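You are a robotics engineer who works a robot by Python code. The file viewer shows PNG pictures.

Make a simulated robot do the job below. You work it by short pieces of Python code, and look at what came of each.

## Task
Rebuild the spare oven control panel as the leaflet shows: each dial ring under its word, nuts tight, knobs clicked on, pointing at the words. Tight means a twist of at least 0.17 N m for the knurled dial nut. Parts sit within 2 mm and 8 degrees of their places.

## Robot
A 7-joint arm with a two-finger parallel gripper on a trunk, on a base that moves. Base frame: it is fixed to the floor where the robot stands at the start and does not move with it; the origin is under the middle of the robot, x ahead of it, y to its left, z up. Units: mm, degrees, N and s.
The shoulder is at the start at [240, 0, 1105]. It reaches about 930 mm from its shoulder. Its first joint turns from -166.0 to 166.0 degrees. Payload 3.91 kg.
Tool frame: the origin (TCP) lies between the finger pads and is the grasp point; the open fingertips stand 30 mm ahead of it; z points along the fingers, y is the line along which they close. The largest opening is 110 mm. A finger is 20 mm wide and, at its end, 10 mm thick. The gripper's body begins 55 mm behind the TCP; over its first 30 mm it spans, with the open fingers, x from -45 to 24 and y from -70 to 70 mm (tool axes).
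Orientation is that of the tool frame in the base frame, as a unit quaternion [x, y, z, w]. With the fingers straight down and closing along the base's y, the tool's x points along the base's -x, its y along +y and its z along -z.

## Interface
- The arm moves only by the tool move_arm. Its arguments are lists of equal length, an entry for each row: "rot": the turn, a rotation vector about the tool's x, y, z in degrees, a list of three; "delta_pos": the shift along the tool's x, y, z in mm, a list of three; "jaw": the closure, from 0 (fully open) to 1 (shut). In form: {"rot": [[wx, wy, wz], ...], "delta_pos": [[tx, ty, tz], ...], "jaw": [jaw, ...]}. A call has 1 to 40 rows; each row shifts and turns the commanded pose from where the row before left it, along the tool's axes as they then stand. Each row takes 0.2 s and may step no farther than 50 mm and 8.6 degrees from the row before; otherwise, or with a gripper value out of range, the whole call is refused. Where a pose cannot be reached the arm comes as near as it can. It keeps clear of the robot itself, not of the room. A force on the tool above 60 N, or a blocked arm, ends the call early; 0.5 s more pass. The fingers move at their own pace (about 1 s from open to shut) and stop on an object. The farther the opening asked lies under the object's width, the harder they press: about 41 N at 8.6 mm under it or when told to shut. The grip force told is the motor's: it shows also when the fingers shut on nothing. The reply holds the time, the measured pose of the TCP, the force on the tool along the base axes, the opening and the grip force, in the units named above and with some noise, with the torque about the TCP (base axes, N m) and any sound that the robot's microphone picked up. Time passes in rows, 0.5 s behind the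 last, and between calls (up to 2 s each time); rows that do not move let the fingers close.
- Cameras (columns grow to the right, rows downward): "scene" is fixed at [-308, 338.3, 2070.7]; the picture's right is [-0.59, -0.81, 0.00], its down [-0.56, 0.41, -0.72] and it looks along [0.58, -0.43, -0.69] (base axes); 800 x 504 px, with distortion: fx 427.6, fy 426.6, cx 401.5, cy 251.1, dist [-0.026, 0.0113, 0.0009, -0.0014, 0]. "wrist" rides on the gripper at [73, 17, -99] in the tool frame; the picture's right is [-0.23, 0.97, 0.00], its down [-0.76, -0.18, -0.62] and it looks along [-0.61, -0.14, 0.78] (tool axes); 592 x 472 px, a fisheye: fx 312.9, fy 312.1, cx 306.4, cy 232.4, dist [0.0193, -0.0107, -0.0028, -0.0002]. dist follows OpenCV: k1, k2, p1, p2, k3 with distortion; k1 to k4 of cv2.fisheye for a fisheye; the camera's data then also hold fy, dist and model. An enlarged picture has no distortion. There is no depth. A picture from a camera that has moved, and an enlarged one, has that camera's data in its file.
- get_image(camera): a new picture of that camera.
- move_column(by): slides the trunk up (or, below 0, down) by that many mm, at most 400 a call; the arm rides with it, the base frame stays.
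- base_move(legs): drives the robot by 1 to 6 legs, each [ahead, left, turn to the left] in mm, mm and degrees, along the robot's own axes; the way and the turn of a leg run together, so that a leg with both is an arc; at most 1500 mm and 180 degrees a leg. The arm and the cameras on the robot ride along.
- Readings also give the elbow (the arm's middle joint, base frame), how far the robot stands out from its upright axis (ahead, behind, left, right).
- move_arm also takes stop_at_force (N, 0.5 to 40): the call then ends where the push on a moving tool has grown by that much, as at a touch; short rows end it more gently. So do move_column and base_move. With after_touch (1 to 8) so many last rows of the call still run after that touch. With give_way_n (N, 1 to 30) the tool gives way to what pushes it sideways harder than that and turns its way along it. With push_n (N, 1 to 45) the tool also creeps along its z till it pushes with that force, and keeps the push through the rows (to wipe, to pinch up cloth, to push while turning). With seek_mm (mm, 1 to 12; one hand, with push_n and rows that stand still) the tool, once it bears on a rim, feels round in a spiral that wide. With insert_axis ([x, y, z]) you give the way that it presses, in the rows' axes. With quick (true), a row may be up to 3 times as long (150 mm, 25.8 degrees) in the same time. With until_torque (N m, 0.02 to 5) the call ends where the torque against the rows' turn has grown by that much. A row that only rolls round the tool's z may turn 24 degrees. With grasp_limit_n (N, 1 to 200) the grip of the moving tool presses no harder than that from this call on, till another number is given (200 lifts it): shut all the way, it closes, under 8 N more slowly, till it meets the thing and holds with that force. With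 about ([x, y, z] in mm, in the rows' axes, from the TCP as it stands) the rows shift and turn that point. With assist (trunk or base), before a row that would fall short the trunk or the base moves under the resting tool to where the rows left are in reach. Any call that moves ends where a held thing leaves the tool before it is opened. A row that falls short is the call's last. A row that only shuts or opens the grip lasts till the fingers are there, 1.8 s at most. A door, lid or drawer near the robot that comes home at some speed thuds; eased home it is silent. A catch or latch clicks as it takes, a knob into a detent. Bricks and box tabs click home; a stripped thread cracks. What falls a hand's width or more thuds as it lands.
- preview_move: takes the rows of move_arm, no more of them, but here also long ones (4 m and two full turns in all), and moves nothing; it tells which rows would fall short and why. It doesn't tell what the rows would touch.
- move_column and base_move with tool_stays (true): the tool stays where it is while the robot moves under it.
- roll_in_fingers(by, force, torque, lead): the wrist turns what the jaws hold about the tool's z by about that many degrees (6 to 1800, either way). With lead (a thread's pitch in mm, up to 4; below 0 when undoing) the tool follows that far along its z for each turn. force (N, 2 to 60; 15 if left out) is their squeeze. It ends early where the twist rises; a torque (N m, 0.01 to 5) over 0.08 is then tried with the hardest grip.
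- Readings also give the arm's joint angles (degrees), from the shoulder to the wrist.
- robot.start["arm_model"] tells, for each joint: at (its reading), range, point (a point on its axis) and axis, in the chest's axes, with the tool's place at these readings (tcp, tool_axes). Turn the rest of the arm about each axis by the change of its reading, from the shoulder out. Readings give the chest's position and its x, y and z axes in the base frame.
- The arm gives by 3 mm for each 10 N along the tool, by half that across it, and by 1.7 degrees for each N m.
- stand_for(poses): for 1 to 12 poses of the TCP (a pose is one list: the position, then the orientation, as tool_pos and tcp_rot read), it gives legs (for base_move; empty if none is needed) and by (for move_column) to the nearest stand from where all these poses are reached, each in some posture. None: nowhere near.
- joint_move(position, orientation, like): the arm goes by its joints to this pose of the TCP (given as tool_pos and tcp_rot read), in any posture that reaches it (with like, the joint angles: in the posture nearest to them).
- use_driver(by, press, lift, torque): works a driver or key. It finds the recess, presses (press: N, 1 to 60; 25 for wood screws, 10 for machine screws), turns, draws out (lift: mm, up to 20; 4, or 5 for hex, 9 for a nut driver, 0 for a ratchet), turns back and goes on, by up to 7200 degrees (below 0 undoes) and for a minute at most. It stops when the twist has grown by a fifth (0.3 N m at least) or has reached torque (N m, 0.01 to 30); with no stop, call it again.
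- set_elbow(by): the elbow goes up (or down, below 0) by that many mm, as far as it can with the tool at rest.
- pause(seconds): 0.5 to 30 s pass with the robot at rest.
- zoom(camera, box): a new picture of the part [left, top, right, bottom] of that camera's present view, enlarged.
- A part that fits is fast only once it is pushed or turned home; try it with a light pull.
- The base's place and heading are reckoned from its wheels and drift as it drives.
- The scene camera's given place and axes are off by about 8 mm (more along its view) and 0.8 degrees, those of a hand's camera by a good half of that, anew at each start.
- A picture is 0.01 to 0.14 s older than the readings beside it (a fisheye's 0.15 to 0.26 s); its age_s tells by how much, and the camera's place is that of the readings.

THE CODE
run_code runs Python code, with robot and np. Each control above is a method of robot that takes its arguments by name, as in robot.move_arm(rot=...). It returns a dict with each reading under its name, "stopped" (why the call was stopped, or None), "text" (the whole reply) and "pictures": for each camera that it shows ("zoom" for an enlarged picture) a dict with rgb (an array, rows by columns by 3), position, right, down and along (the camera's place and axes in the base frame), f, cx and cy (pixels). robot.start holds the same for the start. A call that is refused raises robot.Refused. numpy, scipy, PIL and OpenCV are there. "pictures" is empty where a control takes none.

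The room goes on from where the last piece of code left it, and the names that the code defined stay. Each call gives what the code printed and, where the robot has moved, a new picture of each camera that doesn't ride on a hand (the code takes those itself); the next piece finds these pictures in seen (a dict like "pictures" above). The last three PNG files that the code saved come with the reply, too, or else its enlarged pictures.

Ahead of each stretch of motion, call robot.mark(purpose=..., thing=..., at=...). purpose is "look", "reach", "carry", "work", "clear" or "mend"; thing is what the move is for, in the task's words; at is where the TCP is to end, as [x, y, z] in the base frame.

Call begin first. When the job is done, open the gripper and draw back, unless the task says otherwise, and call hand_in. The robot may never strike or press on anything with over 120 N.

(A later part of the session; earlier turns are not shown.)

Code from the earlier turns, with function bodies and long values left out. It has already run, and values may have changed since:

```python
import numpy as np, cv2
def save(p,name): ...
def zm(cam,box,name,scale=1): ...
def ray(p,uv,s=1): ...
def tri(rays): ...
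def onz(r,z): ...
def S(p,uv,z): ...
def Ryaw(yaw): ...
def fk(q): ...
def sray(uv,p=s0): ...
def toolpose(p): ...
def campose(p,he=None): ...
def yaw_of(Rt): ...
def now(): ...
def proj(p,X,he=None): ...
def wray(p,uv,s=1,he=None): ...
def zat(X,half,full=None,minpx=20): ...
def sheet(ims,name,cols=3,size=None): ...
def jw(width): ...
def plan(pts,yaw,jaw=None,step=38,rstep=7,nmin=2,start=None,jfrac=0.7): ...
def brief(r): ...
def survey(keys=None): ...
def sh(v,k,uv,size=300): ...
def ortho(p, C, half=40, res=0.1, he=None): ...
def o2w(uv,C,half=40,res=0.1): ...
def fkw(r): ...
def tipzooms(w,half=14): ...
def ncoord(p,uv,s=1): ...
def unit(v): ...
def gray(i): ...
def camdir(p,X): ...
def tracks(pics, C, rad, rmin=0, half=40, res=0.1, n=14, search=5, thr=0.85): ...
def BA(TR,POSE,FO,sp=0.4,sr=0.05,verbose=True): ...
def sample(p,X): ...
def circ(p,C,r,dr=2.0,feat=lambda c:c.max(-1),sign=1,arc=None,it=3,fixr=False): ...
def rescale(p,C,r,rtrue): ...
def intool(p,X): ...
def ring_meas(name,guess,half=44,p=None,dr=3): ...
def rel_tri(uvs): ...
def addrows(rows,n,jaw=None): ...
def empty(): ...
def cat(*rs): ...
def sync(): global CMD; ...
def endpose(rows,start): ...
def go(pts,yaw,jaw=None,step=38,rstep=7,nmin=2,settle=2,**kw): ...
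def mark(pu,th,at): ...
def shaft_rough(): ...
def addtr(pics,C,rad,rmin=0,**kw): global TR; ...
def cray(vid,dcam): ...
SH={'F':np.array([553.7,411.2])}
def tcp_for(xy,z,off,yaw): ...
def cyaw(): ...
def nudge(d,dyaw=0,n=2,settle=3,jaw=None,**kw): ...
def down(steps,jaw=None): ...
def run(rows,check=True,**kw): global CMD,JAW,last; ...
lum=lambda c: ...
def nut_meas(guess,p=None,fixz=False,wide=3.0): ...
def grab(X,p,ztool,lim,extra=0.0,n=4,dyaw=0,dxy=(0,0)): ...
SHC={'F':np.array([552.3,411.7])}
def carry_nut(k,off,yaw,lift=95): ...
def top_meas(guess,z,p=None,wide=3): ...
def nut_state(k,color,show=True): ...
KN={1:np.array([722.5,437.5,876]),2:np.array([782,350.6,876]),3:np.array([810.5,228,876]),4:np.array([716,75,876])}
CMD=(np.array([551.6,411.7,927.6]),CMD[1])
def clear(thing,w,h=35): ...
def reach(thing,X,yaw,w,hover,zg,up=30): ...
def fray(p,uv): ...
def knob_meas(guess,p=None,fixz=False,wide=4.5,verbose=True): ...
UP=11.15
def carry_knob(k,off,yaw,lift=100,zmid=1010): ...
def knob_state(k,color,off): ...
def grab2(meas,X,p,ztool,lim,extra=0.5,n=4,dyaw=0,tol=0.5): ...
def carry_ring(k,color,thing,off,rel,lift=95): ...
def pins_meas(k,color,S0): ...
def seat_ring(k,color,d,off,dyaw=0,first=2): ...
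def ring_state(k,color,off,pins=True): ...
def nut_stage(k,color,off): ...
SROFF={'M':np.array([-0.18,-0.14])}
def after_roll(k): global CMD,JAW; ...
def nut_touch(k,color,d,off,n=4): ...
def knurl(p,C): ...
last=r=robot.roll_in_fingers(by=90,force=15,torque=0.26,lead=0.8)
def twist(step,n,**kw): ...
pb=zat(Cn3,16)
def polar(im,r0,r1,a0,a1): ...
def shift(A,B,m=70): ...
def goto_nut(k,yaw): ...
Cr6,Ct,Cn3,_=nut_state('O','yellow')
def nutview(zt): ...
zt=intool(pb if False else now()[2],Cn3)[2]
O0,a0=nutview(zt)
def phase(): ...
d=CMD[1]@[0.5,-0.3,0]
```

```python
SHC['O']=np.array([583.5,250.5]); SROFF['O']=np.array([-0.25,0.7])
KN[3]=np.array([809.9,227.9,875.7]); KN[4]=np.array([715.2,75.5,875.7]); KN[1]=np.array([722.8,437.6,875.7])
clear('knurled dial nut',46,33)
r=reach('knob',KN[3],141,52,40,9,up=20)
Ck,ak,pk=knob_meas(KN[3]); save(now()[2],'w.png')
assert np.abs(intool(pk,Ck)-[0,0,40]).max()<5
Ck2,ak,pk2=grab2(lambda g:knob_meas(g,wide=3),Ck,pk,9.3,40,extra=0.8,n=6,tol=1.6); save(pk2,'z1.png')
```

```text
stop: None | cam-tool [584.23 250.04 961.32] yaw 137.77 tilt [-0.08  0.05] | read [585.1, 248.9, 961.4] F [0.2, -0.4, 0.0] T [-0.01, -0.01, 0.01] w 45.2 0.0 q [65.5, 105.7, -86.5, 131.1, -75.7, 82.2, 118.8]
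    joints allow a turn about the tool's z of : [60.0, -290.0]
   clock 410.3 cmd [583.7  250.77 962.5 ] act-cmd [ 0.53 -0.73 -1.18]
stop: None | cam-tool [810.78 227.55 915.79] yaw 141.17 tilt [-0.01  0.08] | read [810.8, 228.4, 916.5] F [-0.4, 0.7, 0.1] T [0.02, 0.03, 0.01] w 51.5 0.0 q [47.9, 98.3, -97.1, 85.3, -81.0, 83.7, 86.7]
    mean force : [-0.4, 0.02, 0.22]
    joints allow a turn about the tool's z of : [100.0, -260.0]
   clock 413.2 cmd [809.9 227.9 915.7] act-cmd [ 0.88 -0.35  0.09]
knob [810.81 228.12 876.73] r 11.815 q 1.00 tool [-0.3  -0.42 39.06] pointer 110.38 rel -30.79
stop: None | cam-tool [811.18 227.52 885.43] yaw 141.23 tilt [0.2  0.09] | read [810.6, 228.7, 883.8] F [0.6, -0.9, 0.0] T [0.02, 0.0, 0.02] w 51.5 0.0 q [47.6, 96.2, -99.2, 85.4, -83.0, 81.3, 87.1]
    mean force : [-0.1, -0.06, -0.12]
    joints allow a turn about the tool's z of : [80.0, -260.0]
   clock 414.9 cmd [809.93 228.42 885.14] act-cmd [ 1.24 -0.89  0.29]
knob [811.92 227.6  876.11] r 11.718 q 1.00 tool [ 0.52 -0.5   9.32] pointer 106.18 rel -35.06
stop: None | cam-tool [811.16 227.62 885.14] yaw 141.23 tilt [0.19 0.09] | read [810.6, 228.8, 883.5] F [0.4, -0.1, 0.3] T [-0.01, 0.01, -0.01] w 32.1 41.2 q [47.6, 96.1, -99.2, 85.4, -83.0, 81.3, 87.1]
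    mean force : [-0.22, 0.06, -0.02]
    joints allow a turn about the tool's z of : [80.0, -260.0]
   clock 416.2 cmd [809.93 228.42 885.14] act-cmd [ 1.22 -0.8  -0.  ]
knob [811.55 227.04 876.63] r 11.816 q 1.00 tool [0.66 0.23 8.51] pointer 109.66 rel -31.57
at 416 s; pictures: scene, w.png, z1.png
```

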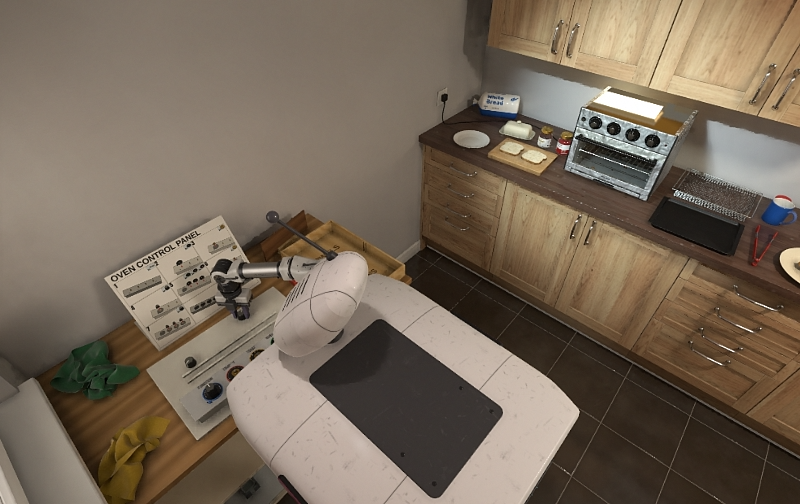

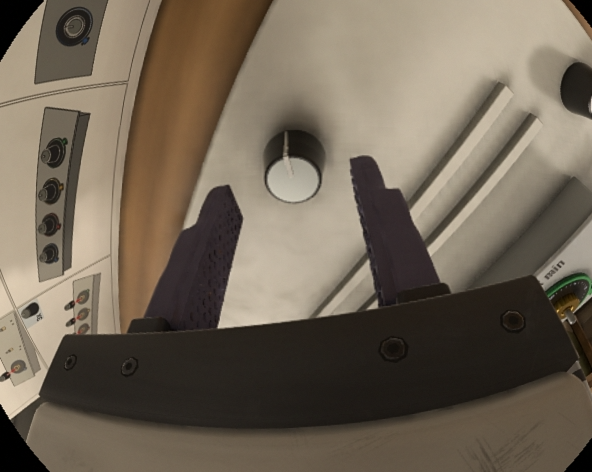

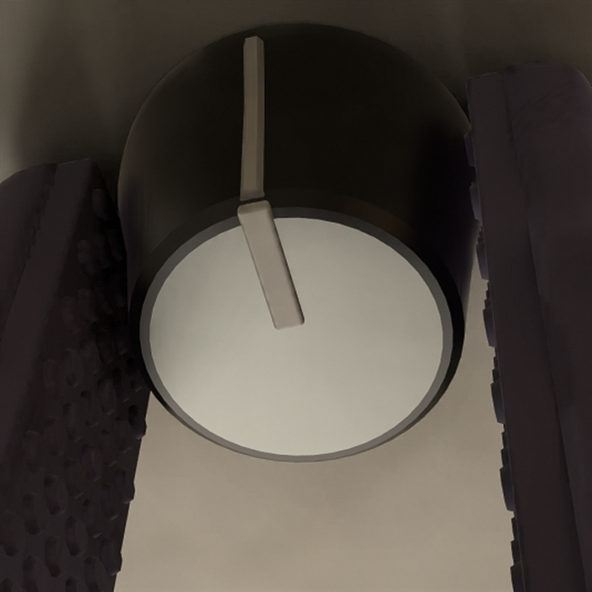

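```python
def pointer(p,C):
    O=cv2.GaussianBlur(np.log(ortho(p,C+[0,0,0.5],14,0.04).astype(np.float32)+15),(0,0),2); c=(O.shape[0]-1)/2
    rs=np.linspace(3,11,40); vs=np.arange(-2,2.001,0.04)
    def score(th):
        th=np.radians(th); X=np.add.outer(rs*np.cos(th),-vs*np.sin(th)); Y=np.add.outer(rs*np.sin(th),vs*np.cos(th))
        P=cv2.remap(O,(c-Y/0.04).astype(np.float32),(c-X/0.04).astype(np.float32),cv2.INTER_LINEAR).mean(0)
        return np.sum(np.diff(P,axis=0)**2)
    g=np.arange(-180,180,2.); a=g[np.argmax([score(x) for x in g])]; g=a+np.arange(-3,3,0.1); return float(g[np.argmax([score(x) for x in g])])
_km=knob_meas
def knob_meas(guess,p=None,fixz=False,wide=4.5):
    C,_,p=_km(guess,p,fixz,wide,False); a=pointer(p,C)
    print('knob',C,'tool',intool(p,C),'pointer %.1f rel %.1f'%(a,(a-yaw_of(toolpose(p)[1]))%360)); return C,a,p
Ck2,ak,pk2=knob_meas(Ck2,p=pk2,wide=1)
offk=intool(pk2,Ck2); rel=ak-yaw_of(toolpose(pk2)[1]); assert abs(ak+39.3)<3
r=carry_knob('O',offk,UP-rel,lift=95,zmid=1000)
Ck2,Cr6,pk2=knob_state('O','yellow',offk)
```

```text
knob [811.55 227.04 876.63] tool [0.66 0.23 8.51] pointer -39.0 rel 179.8
stop: None | cam-tool [584.07 250.48 952.26] yaw -168.55 tilt [0.11 0.12] | read [583.1, 251.8, 952.6] F [-0.3, 0.3, -0.9] T [-0.02, 0.03, 0.01] w 32.1 40.7 q [65.1, 101.0, -85.9, 131.8, -79.2, 85.5, 66.7]
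    mean force : [0.03, 0.17, -0.1]
    joints allow a turn about the tool's z of : [110.0, -240.0]
   clock 420.1 cmd [582.81 250.6  951.91] act-cmd [ 1.26 -0.12  0.35]
knob [584.8  250.36 943.84] tool [0.67 0.28 8.42] pointer 11.4 rel 179.9
skirt [584.59 250.77 919.64] 0.9166666666666666 lean [-0.2   0.41]
yellow C [585.82 249.03 896.35] q 0.97 tool [ 1.3   1.86 55.91] tab 208.80 (w 4.4) rel 17.35
knob-ring [-1.02  1.32 47.49]
at 420 s; pictures: scene, z1.png
```

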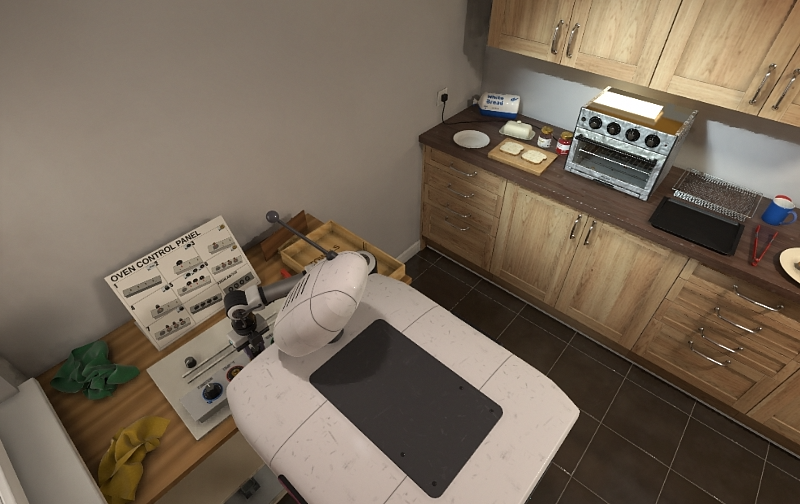

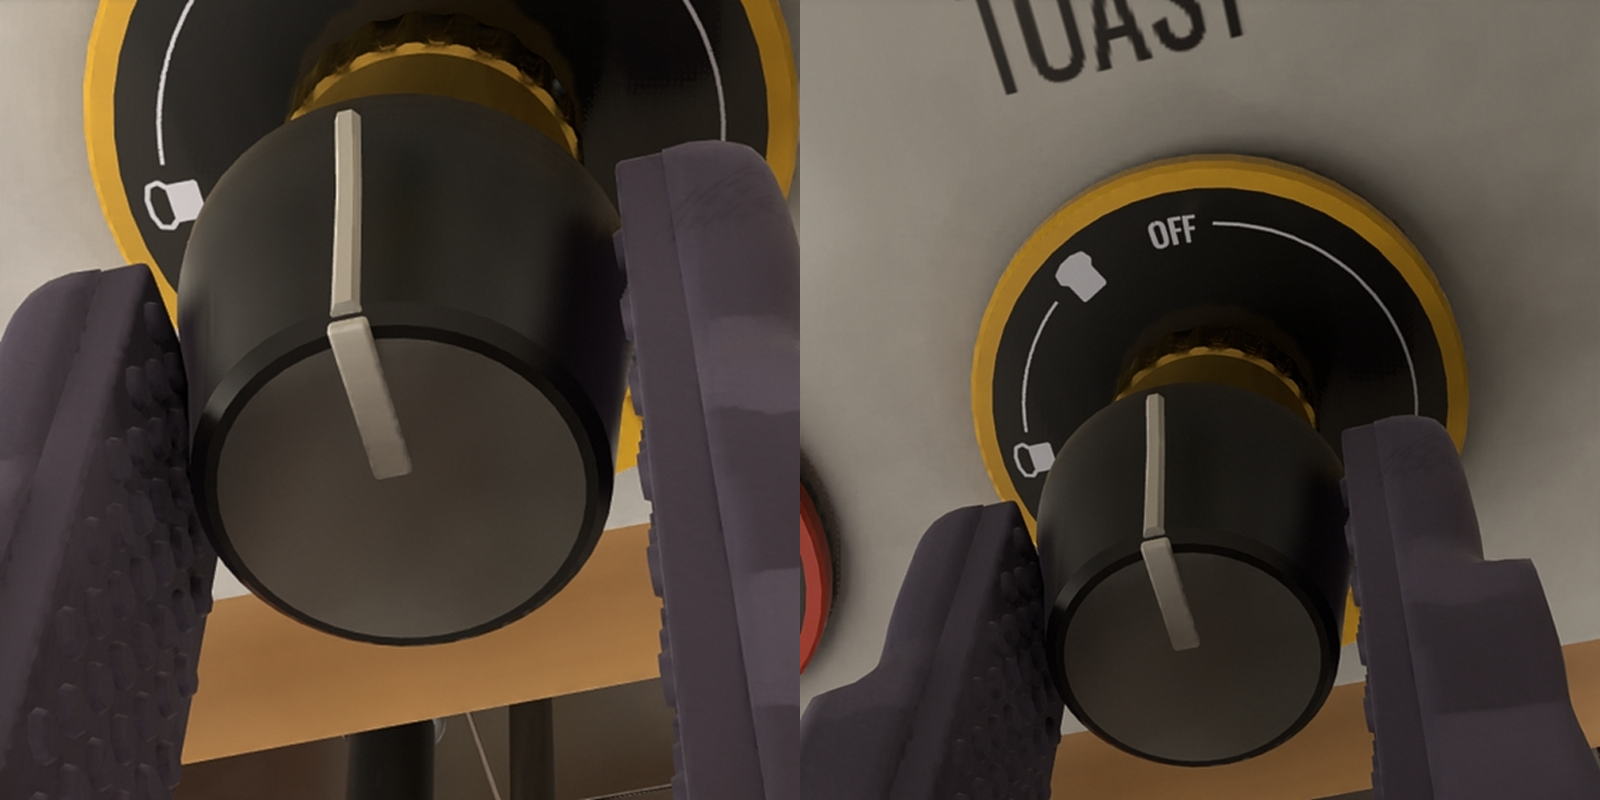

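```python
def press_knob(k,color,off,Ck2,Cr6):
    bias=CMD[1][:2,0]*0.3
    d=SROFF[k]+bias-(Ck2-Cr6)[:2]; h=(Ck2-Cr6)[2]-25.9; print('corr',d,'down',h)
    mark('work','knob',CMD[0]+np.r_[d,-h])
    r1=plan([CMD[0]+np.r_[d,-1.5]],cyaw(),nmin=2,start=CMD)
    rest=h-1.5+4.0; n=int(np.ceil((rest-4)/1.2))
    run(addrows(cat(r1,down([1]*4+[(rest-4)/n]*n)),2),stop_at_force=20)
    return knob_state(k,color,off)
Ck2,Cr6,pk2=press_knob('O','yellow',offk,Ck2,Cr6)
```

```text
corr [ 1.06 -0.57] down 21.58765427945091
stop: None | cam-tool [585.03 250.24 930.79] yaw -168.50 tilt [0.32 0.13] | read [583.7, 249.9, 932.3] F [-2.6, 1.8, 12.8] T [-0.09, 0.04, -0.03] w 32.1 41.1 q [64.7, 99.7, -89.4, 132.0, -82.4, 83.9, 67.0]
    mean force : [-2.69, 2.15, 13.47]
    joints allow a turn about the tool's z of : [110.0, -240.0]
    heard : snap
   clock 425.3 cmd [583.87 250.03 926.33] act-cmd [1.16 0.2  4.46]
knob [585.79 250.27 922.38] tool [0.7  0.13 8.41] pointer 11.4 rel 179.9
skirt [586.25 249.9  898.18] 0.384180790960452 lean [ 0.46 -0.37]
yellow C [585.96 249.77 896.48] q 0.9 tool [ 0.62  0.68 34.31] tab 205.95 (w 13.3) rel 14.45
knob-ring [-0.17  0.5  25.9 ]
at 425 s; pictures: scene, z1.png
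```

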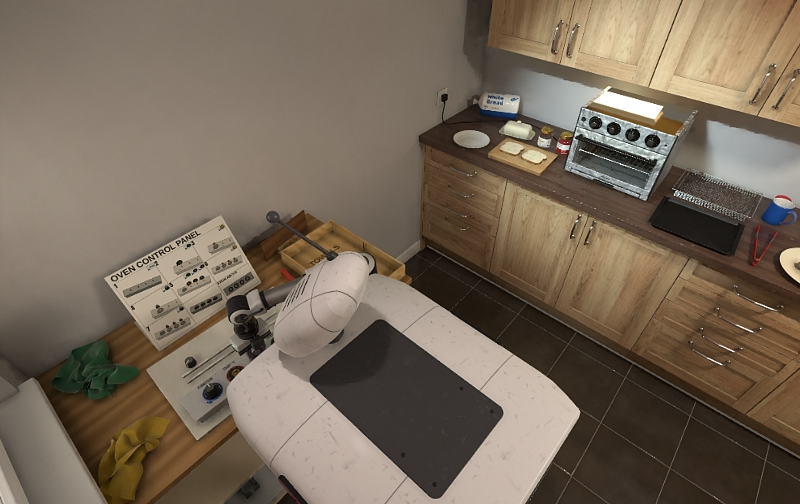

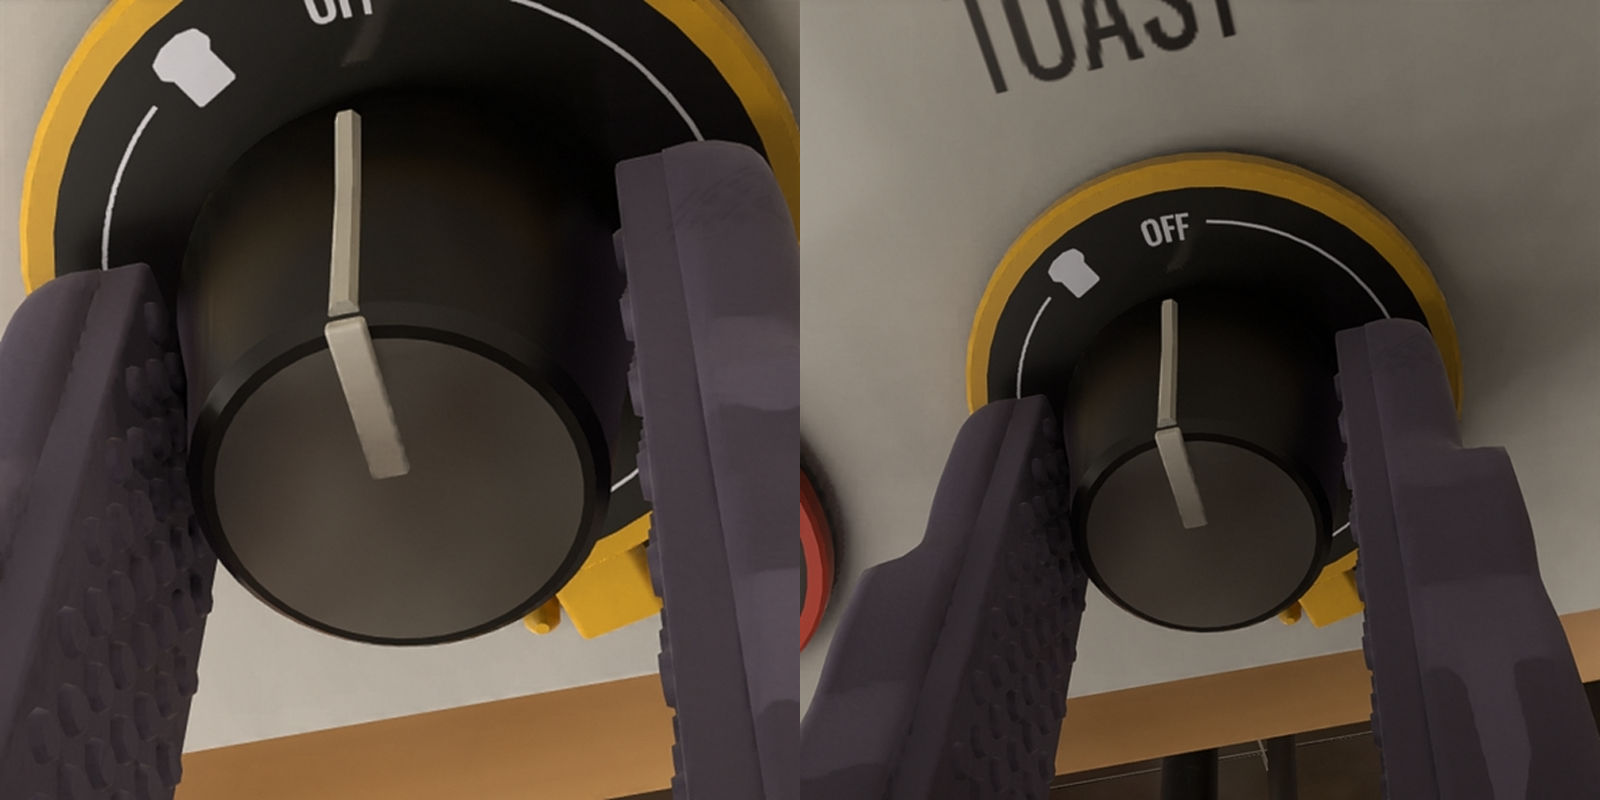

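```python
def pull(k,color,off):
    F=last['mean force']; nudge([F[0]*0.1,F[1]*0.1,(F[2]+3)/3.3+1.8],n=4,settle=3); return knob_state(k,color,off)
Ck2,Cr6,pk2=pull('O','yellow',offk)
```

```text
stop: None | cam-tool [584.56 249.4  931.24] yaw -168.55 tilt [0.05 0.01] | read [583.8, 250.0, 932.4] F [-1.0, 0.1, -8.1] T [-0.1, 0.0, -0.02] w 32.1 40.8 q [64.7, 99.9, -89.2, 132.1, -82.2, 84.0, 67.0]
    mean force : [-0.67, 0.9, -8.26]
    joints allow a turn about the tool's z of : [110.0, -240.0]
   clock 426.8 cmd [583.6  250.25 933.12] act-cmd [ 0.96 -0.85 -1.88]
knob [585.28 249.42 922.93] tool [0.71 0.13 8.31] pointer 11.4 rel 180.0
skirt [585.71 248.95 898.73] 0.384180790960452 lean [ 0.42 -0.46]
yellow C [585.36 248.85 897.01] q 0.9 tool [ 0.65  0.7  34.23] tab 205.80 (w 13.2) rel 14.35
knob-ring [-0.08  0.57 25.92]
at 427 s; pictures: scene, z1.png
```

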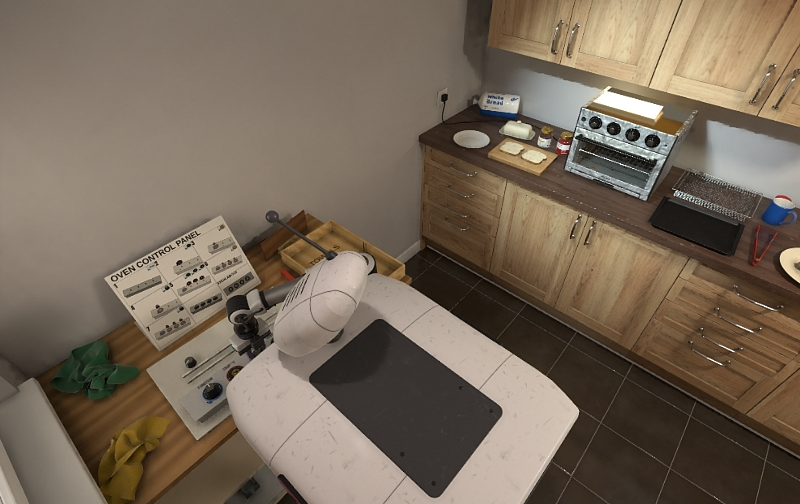

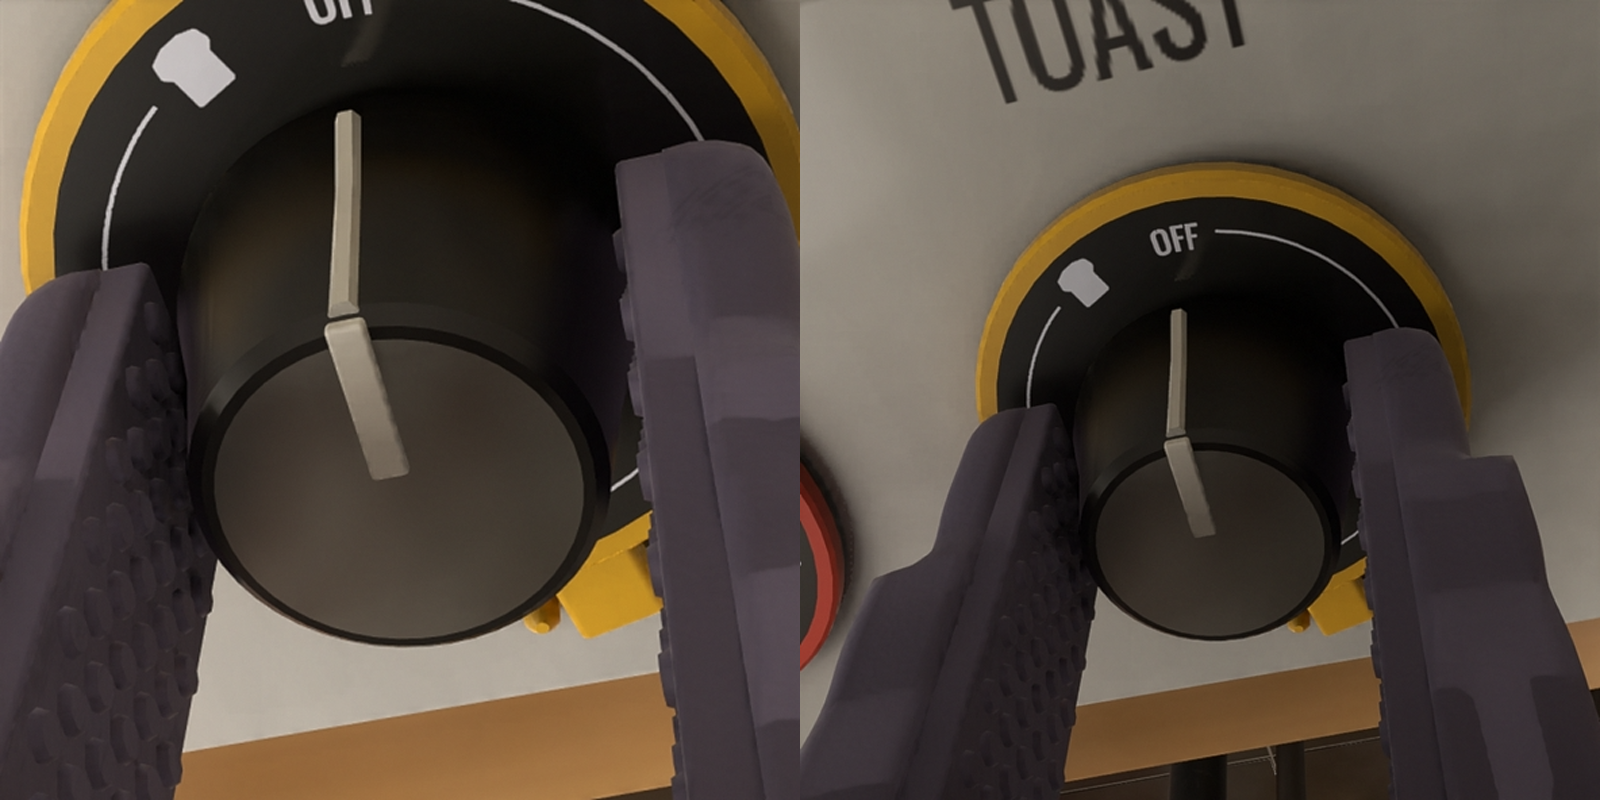

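```python
def pull(k,color,off):
    F=last['mean force']; nudge([F[0]*0.1,F[1]*0.1,(F[2]+4)/3.3+0.5],n=4,settle=3); return knob_state(k,color,off)
clear('knob',52,34)
save(zat(np.r_[SH['O'],905],50),'z0.png')
r=reach('knob',KN[4],-125,50,40,9,up=25)
Ck,ak,pk=knob_meas(KN[4]); save(now()[2],'w.png')
assert np.abs(intool(pk,Ck)-[0,0,40]).max()<5
Ck2,ak,pk2=grab2(lambda g:knob_meas(g,wide=3),Ck,pk,9.3,40,extra=0.5,n=6,tol=1.6); save(pk2,'z1.png')
```

```text
stop: None | cam-tool [585.29 249.55 966.97] yaw -168.48 tilt [0.18 0.04] | read [583.2, 249.3, 966.4] F [0.1, 1.1, -0.7] T [0.0, 0.0, 0.0] w 52.0 0.1 q [65.4, 102.2, -84.1, 131.2, -77.1, 86.3, 66.0]
    joints allow a turn about the tool's z of : [110.0, -240.0]
   clock 428.7 cmd [583.6  250.25 967.12] act-cmd [ 1.68 -0.69 -0.15]
stop: None | cam-tool [716.64  74.59 913.07] yaw -125.00 tilt [-0.1   0.02] | read [716.2, 75.9, 914.2] F [-0.3, -0.1, 1.0] T [0.03, -0.02, -0.01] w 49.1 0.1 q [75.6, 92.2, -89.7, 106.1, -87.7, 89.7, -13.0]
    mean force : [0.2, -0.05, -0.12]
    joints allow a turn about the tool's z of : [180.0, -150.0]
   clock 431.6 cmd [715.2  75.5 915.7] act-cmd [ 1.44 -0.91 -2.63]
knob [716.18  75.42 874.66] tool [ 0.44 -0.79 38.42] pointer -104.0 rel 21.0
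stop: None | cam-tool [715.04  75.25 886.26] yaw -125.02 tilt [-0.26  0.1 ] | read [715.4, 77.3, 883.8] F [0.8, 0.6, 0.0] T [0.01, 0.0, -0.01] w 49.1 0.0 q [75.7, 90.2, -92.6, 106.5, -90.4, 87.5, -12.6]
    mean force : [-0.03, 0.18, -0.9]
    joints allow a turn about the tool's z of : [180.0, -160.0]
   clock 433.3 cmd [714.8   76.31 886.08] act-cmd [ 0.24 -1.06  0.18]
knob [716.52  74.34 876.88] tool [0.11 1.78 9.38] pointer -104.0 rel 21.0
stop: None | cam-tool [715.02  75.06 886.07] yaw -125.02 tilt [-0.27  0.11] | read [715.4, 77.1, 883.6] F [-0.5, 0.3, 0.5] T [-0.01, 0.0, 0.03] w 31.8 40.8 q [75.7, 90.2, -92.6, 106.5, -90.4, 87.5, -12.7]
    mean force : [0.06, 0.2, 0.1]
    joints allow a turn about the tool's z of : [180.0, -160.0]
   clock 434.3 cmd [714.8   76.31 886.08] act-cmd [ 0.22 -1.25 -0.02]
knob [715.27  75.5  877.38] tool [ 0.51 -0.01  8.69] pointer -104.6 rel 20.4
at 434 s; pictures: scene, z0.png, w.png, z1.png
```

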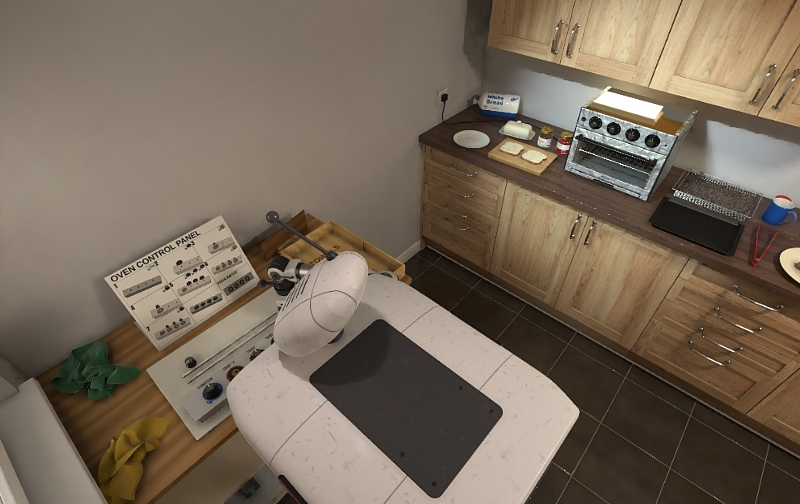

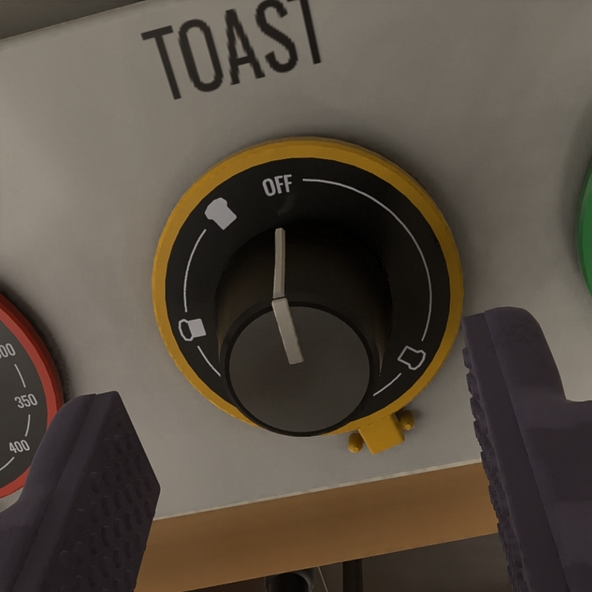

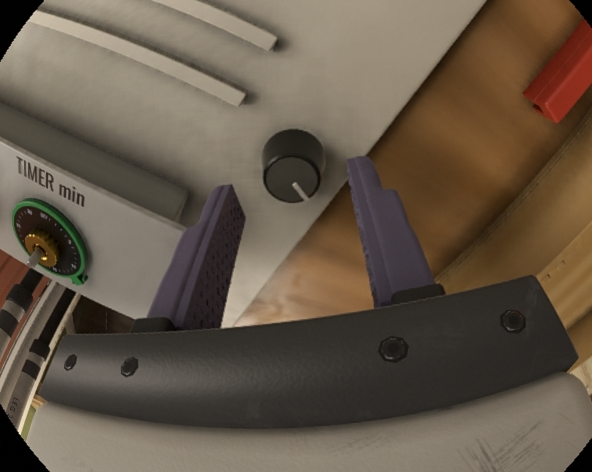

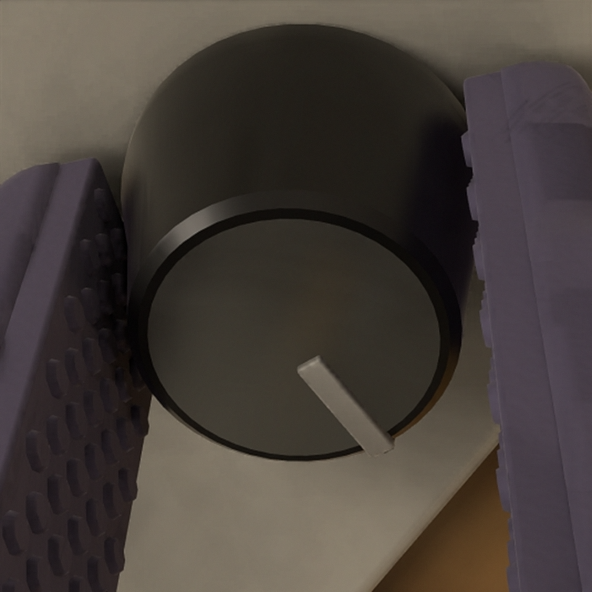

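```python
offk=intool(pk2,Ck2); rel=ak-yaw_of(toolpose(pk2)[1])
r=carry_knob('M',offk,UP-rel,lift=110,zmid=1000)
Ck2,Cr6,pk2=knob_state('M','green',offk)
```

```text
stop: None | cam-tool [600.13 169.88 952.78] yaw -9.38 tilt [-0.24  0.26] | read [600.9, 172.0, 952.6] F [0.5, 0.6, -0.7] T [0.0, -0.03, -0.02] w 31.8 41.4 q [76.2, 90.5, -81.6, 130.1, -83.9, 96.0, -104.9]
    mean force : [0.09, 0.04, -0.32]
    joints allow a turn about the tool's z of : [280.0, -60.0]
   clock 440.0 cmd [600.29 170.11 952.09] act-cmd [-0.16 -0.23  0.69]
knob [599.77 169.93 943.85] tool [ 0.32 -0.04  8.93] pointer 11.0 rel 20.4
skirt [598.62 171.35 919.65] 0.25806451612903225 lean [-1.15  1.42]
green C [599.23 169.7  897.33] q 1.0 tool [ 0.59 -0.53 55.46] tab 233.95 (w 25.9) rel 243.33
knob-ring [ 0.54  0.23 46.53]
at 440 s; pictures: scene, z1.png
```

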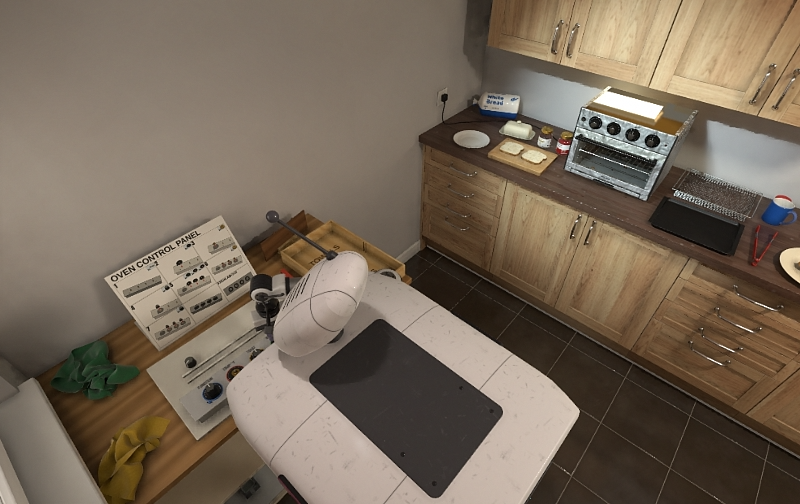

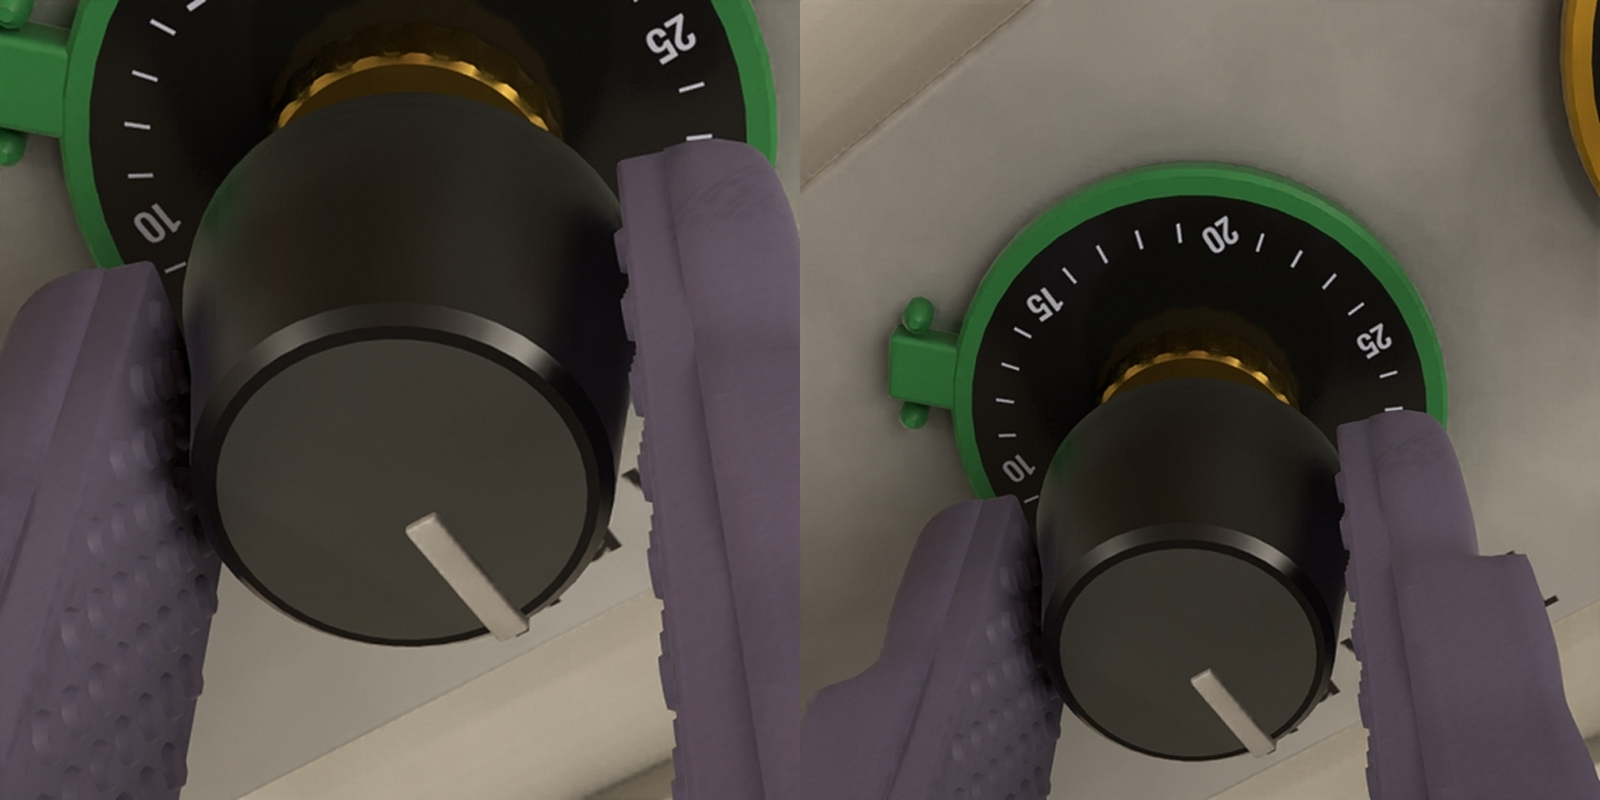

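```python
Ck2,Cr6,pk2=press_knob('M','green',offk,Ck2,Cr6)
if 'snap' in last['text'] and (Ck2-Cr6)[2]<26.8 and not last['stopped']: Ck2,Cr6,pk2=pull('M','green',offk)
```

```text
corr [-1.02 -0.32] down 20.62511008101624
stop: None | cam-tool [599.77 169.7  931.39] yaw -9.26 tilt [ 0.03 -0.1 ] | read [599.7, 170.4, 930.7] F [2.4, -0.2, 12.6] T [-0.23, -0.02, 0.1] w 31.8 41.2 q [76.4, 89.2, -84.7, 130.7, -87.2, 94.5, -105.0]
    mean force : [2.27, -0.92, 12.7]
    joints allow a turn about the tool's z of : [280.0, -60.0]
    heard : snap
   clock 445.0 cmd [599.27 169.79 927.46] act-cmd [ 0.5  -0.09  3.93]
knob [599.27 169.96 922.9 ] tool [0.55 0.19 8.49] pointer 11.0 rel 20.3
skirt [599.43 169.78 898.7 ] 0.6444444444444445 lean [ 0.16 -0.17]
green C [599.57 170.21 897.15] q 0.92 tool [ 0.32  0.53 34.24] tab 233.45 (w 26.3) rel 242.71
knob-ring [-0.3  -0.25 25.75]
stop: None | cam-tool [598.95 170.25 929.97] yaw -9.20 tilt [-0.22  0.12] | read [599.7, 170.4, 930.7] F [1.1, -1.5, -6.0] T [-0.08, -0.03, 0.12] w 31.8 40.8 q [76.5, 89.3, -84.6, 130.7, -86.9, 94.6, -105.0]
    mean force : [1.93, -0.99, -6.05]
    joints allow a turn about the tool's z of : [280.0, -60.0]
   clock 446.5 cmd [599.5  169.7  933.02] act-cmd [-0.55  0.56 -3.06]
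knob [598.38 170.58 921.42] tool [0.58 0.22 8.55] pointer 11.0 rel 20.2
skirt [598.49 170.4  897.22] 0.6277777777777778 lean [ 0.11 -0.18]
green C [598.64 170.82 895.59] q 0.85 tool [ 0.25  0.46 34.38] tab 233.55 (w 26.3) rel 242.75
knob-ring [-0.27 -0.24 25.83]
at 447 s; pictures: scene, z1.png
```

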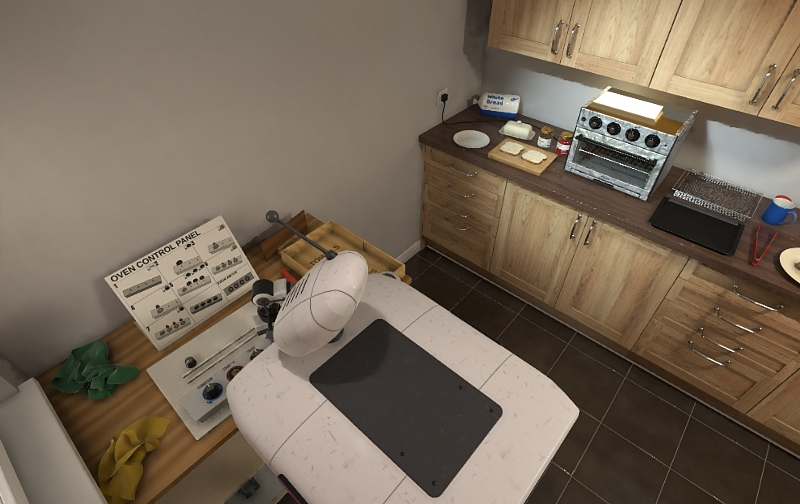

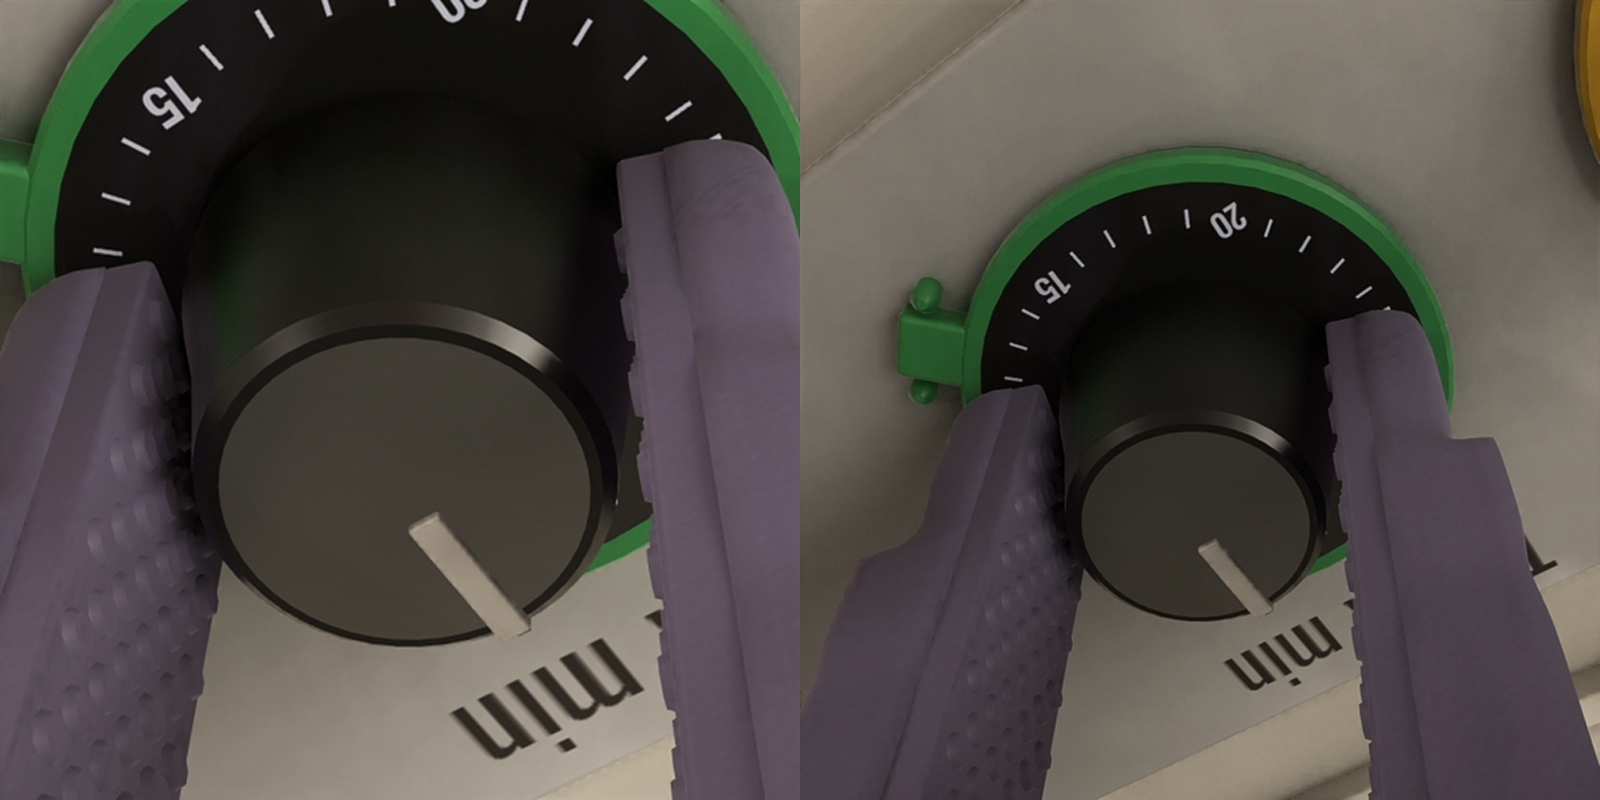

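```python
clear('knob',52,34)
save(zat(np.r_[SH['M'],905],50),'z0.png')
r=reach('knob',KN[1],-3,48,40,9,up=25)
Ck,ak,pk=knob_meas(KN[1]); save(now()[2],'w.png')
pz=zat(Ck-[0,0,15],45); Cc=np.r_[Ck[:2],Ck[2]-15.7]; O=ortho(pz,Cc,50,0.125).copy()
for s in (-1,1):
    for w in (24,16):
        P=np.array([Ryaw(-3).apply([x,s*y,0]) for x,y in ((-10,w),(10,w),(10,w+10),(-10,w+10))])
        cv2.polylines(O,[np.c_[399.5-P[:,1]/0.125,399.5-P[:,0]/0.125].astype(np.int32)],True,(255,0,0),1)
sheet([O],'z1.png')
```

```text
stop: None | cam-tool [598.69 168.51 967.41] yaw -9.19 tilt [-0.26  0.14] | read [599.3, 170.9, 968.9] F [-0.4, 0.1, 0.5] T [-0.01, 0.03, 0.01] w 51.8 0.0 q [76.2, 91.9, -79.6, 129.9, -81.7, 96.7, -104.9]
    joints allow a turn about the tool's z of : [260.0, -60.0]
   clock 448.4 cmd [599.5  169.7  967.02] act-cmd [-0.81 -1.19  0.39]
stop: None | cam-tool [722.02 436.06 915.46] yaw -3.17 tilt [-0.3   0.15] | read [723.6, 436.9, 914.9] F [-0.1, 0.0, -0.1] T [-0.02, -0.04, 0.0] w 47.6 0.1 q [28.1, 91.8, -89.9, 90.7, -87.9, 90.1, -102.7]
    mean force : [-0.11, -0.33, 0.1]
    joints allow a turn about the tool's z of : [270.0, -60.0]
   clock 451.6 cmd [722.8 437.6 915.7] act-cmd [-0.78 -1.54 -0.24]
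knob [721.32 436.86 875.78] tool [ 0.52  0.67 39.69] pointer 128.4 rel 131.6
at 452 s; pictures: scene, z0.png, w.png, z1.png
```

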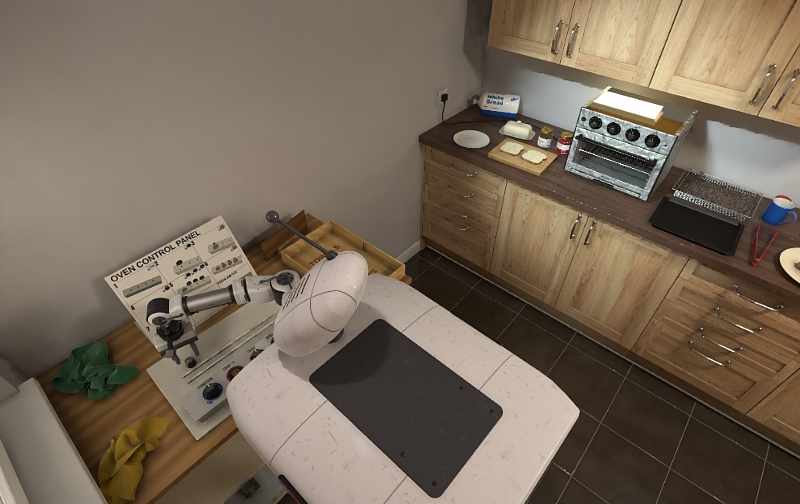

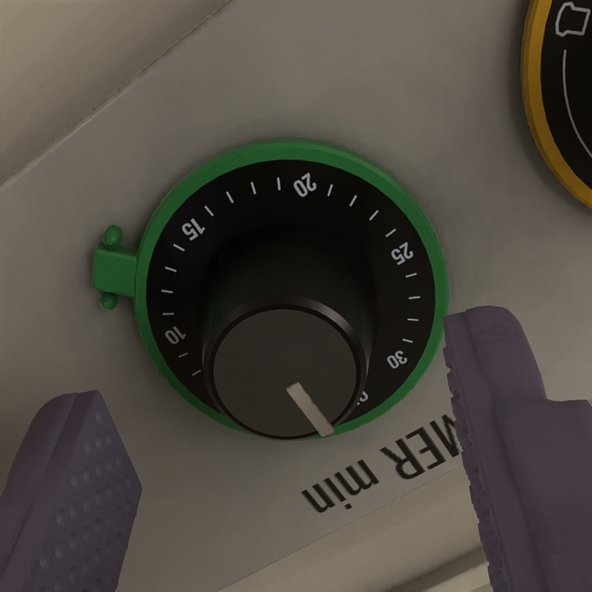

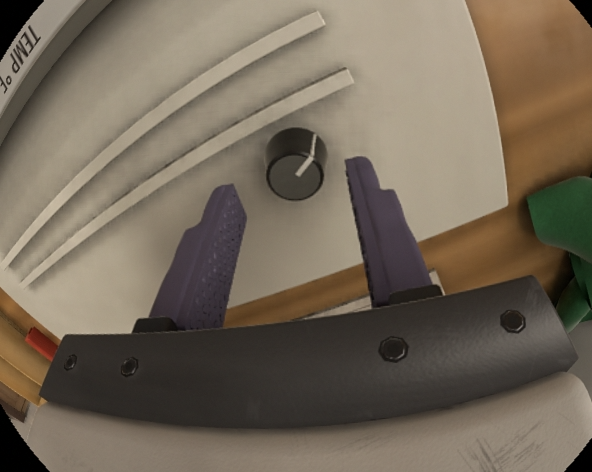

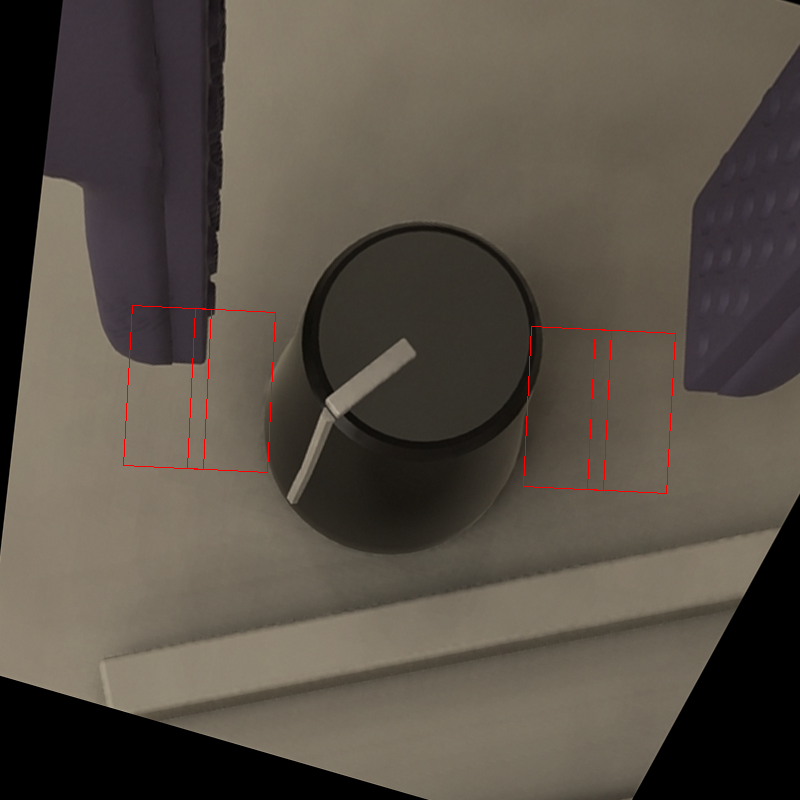

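```python
Ck2,ak,pk2=grab2(lambda g:knob_meas(g,wide=3),Ck,pk,9.3,40,extra=0.5,n=6,tol=1.6)
offk=intool(pk2,Ck2); rel=ak-yaw_of(toolpose(pk2)[1]); assert 31<last['grip_width']<33.5 and abs(rel-131.6)<5
r=carry_knob('T',offk,UP-rel,lift=105,zmid=1005)
Ck2,Cr6,pk2=knob_state('T','red',offk)
```

```text
stop: None | cam-tool [723.64 439.43 886.04] yaw -3.17 tilt [-0.23  0.19] | read [723.6, 439.7, 885.1] F [-0.3, 0.1, 0.8] T [0.01, -0.03, -0.04] w 47.6 0.0 q [27.7, 89.7, -92.2, 90.6, -90.0, 87.8, -102.5]
    mean force : [-0.01, 0.08, -0.27]
    joints allow a turn about the tool's z of : [270.0, -70.0]
   clock 453.3 cmd [722.31 438.3  884.81] act-cmd [1.33 1.13 1.23]
knob [724.03 437.65 876.53] tool [-0.52 -1.79  9.5 ] pointer 128.4 rel 131.6
stop: None | cam-tool [723.75 439.31 886.04] yaw -3.17 tilt [-0.23  0.18] | read [723.6, 439.7, 885.2] F [0.1, 1.2, -0.3] T [0.0, 0.01, -0.02] w 31.5 41.0 q [27.7, 89.7, -92.2, 90.6, -90.0, 87.8, -102.5]
    mean force : [-0.29, 0.04, 0.22]
    joints allow a turn about the tool's z of : [270.0, -70.0]
   clock 454.4 cmd [722.31 438.3  884.81] act-cmd [1.44 1.01 1.23]
knob [724.15 439.42 876.54] tool [-0.44  0.11  9.5 ] pointer 130.0 rel 133.2
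stop: None | cam-tool [569.55 332.51 953.81] yaw -121.93 tilt [-0.07  0.39] | read [570.6, 331.1, 953.8] F [0.1, 0.4, -0.7] T [0.01, 0.04, 0.04] w 31.5 41.3 q [50.9, 100.0, -86.0, 129.1, -79.7, 86.5, 31.6]
    mean force : [0.15, 0.06, -0.4]
    joints allow a turn about the tool's z of : [140.0, -200.0]
   clock 460.3 cmd [567.53 331.04 952.9 ] act-cmd [2.02 1.47 0.9 ]
knob [569.44 332.21 944.34] tool [-0.36  0.11  9.46] pointer 11.4 rel 133.3
skirt [570.35 332.41 920.14] 0.4147727272727273 lean [0.91 0.19]
red C [567.98 332.52 897.34] q 0.99 tool [-1.11 -1.07 56.47] tab 230.05 (w 47.7) rel 351.98
knob-ring [ 1.46 -0.3  47.  ]
at 460 s; pictures: scene, z1.png
```

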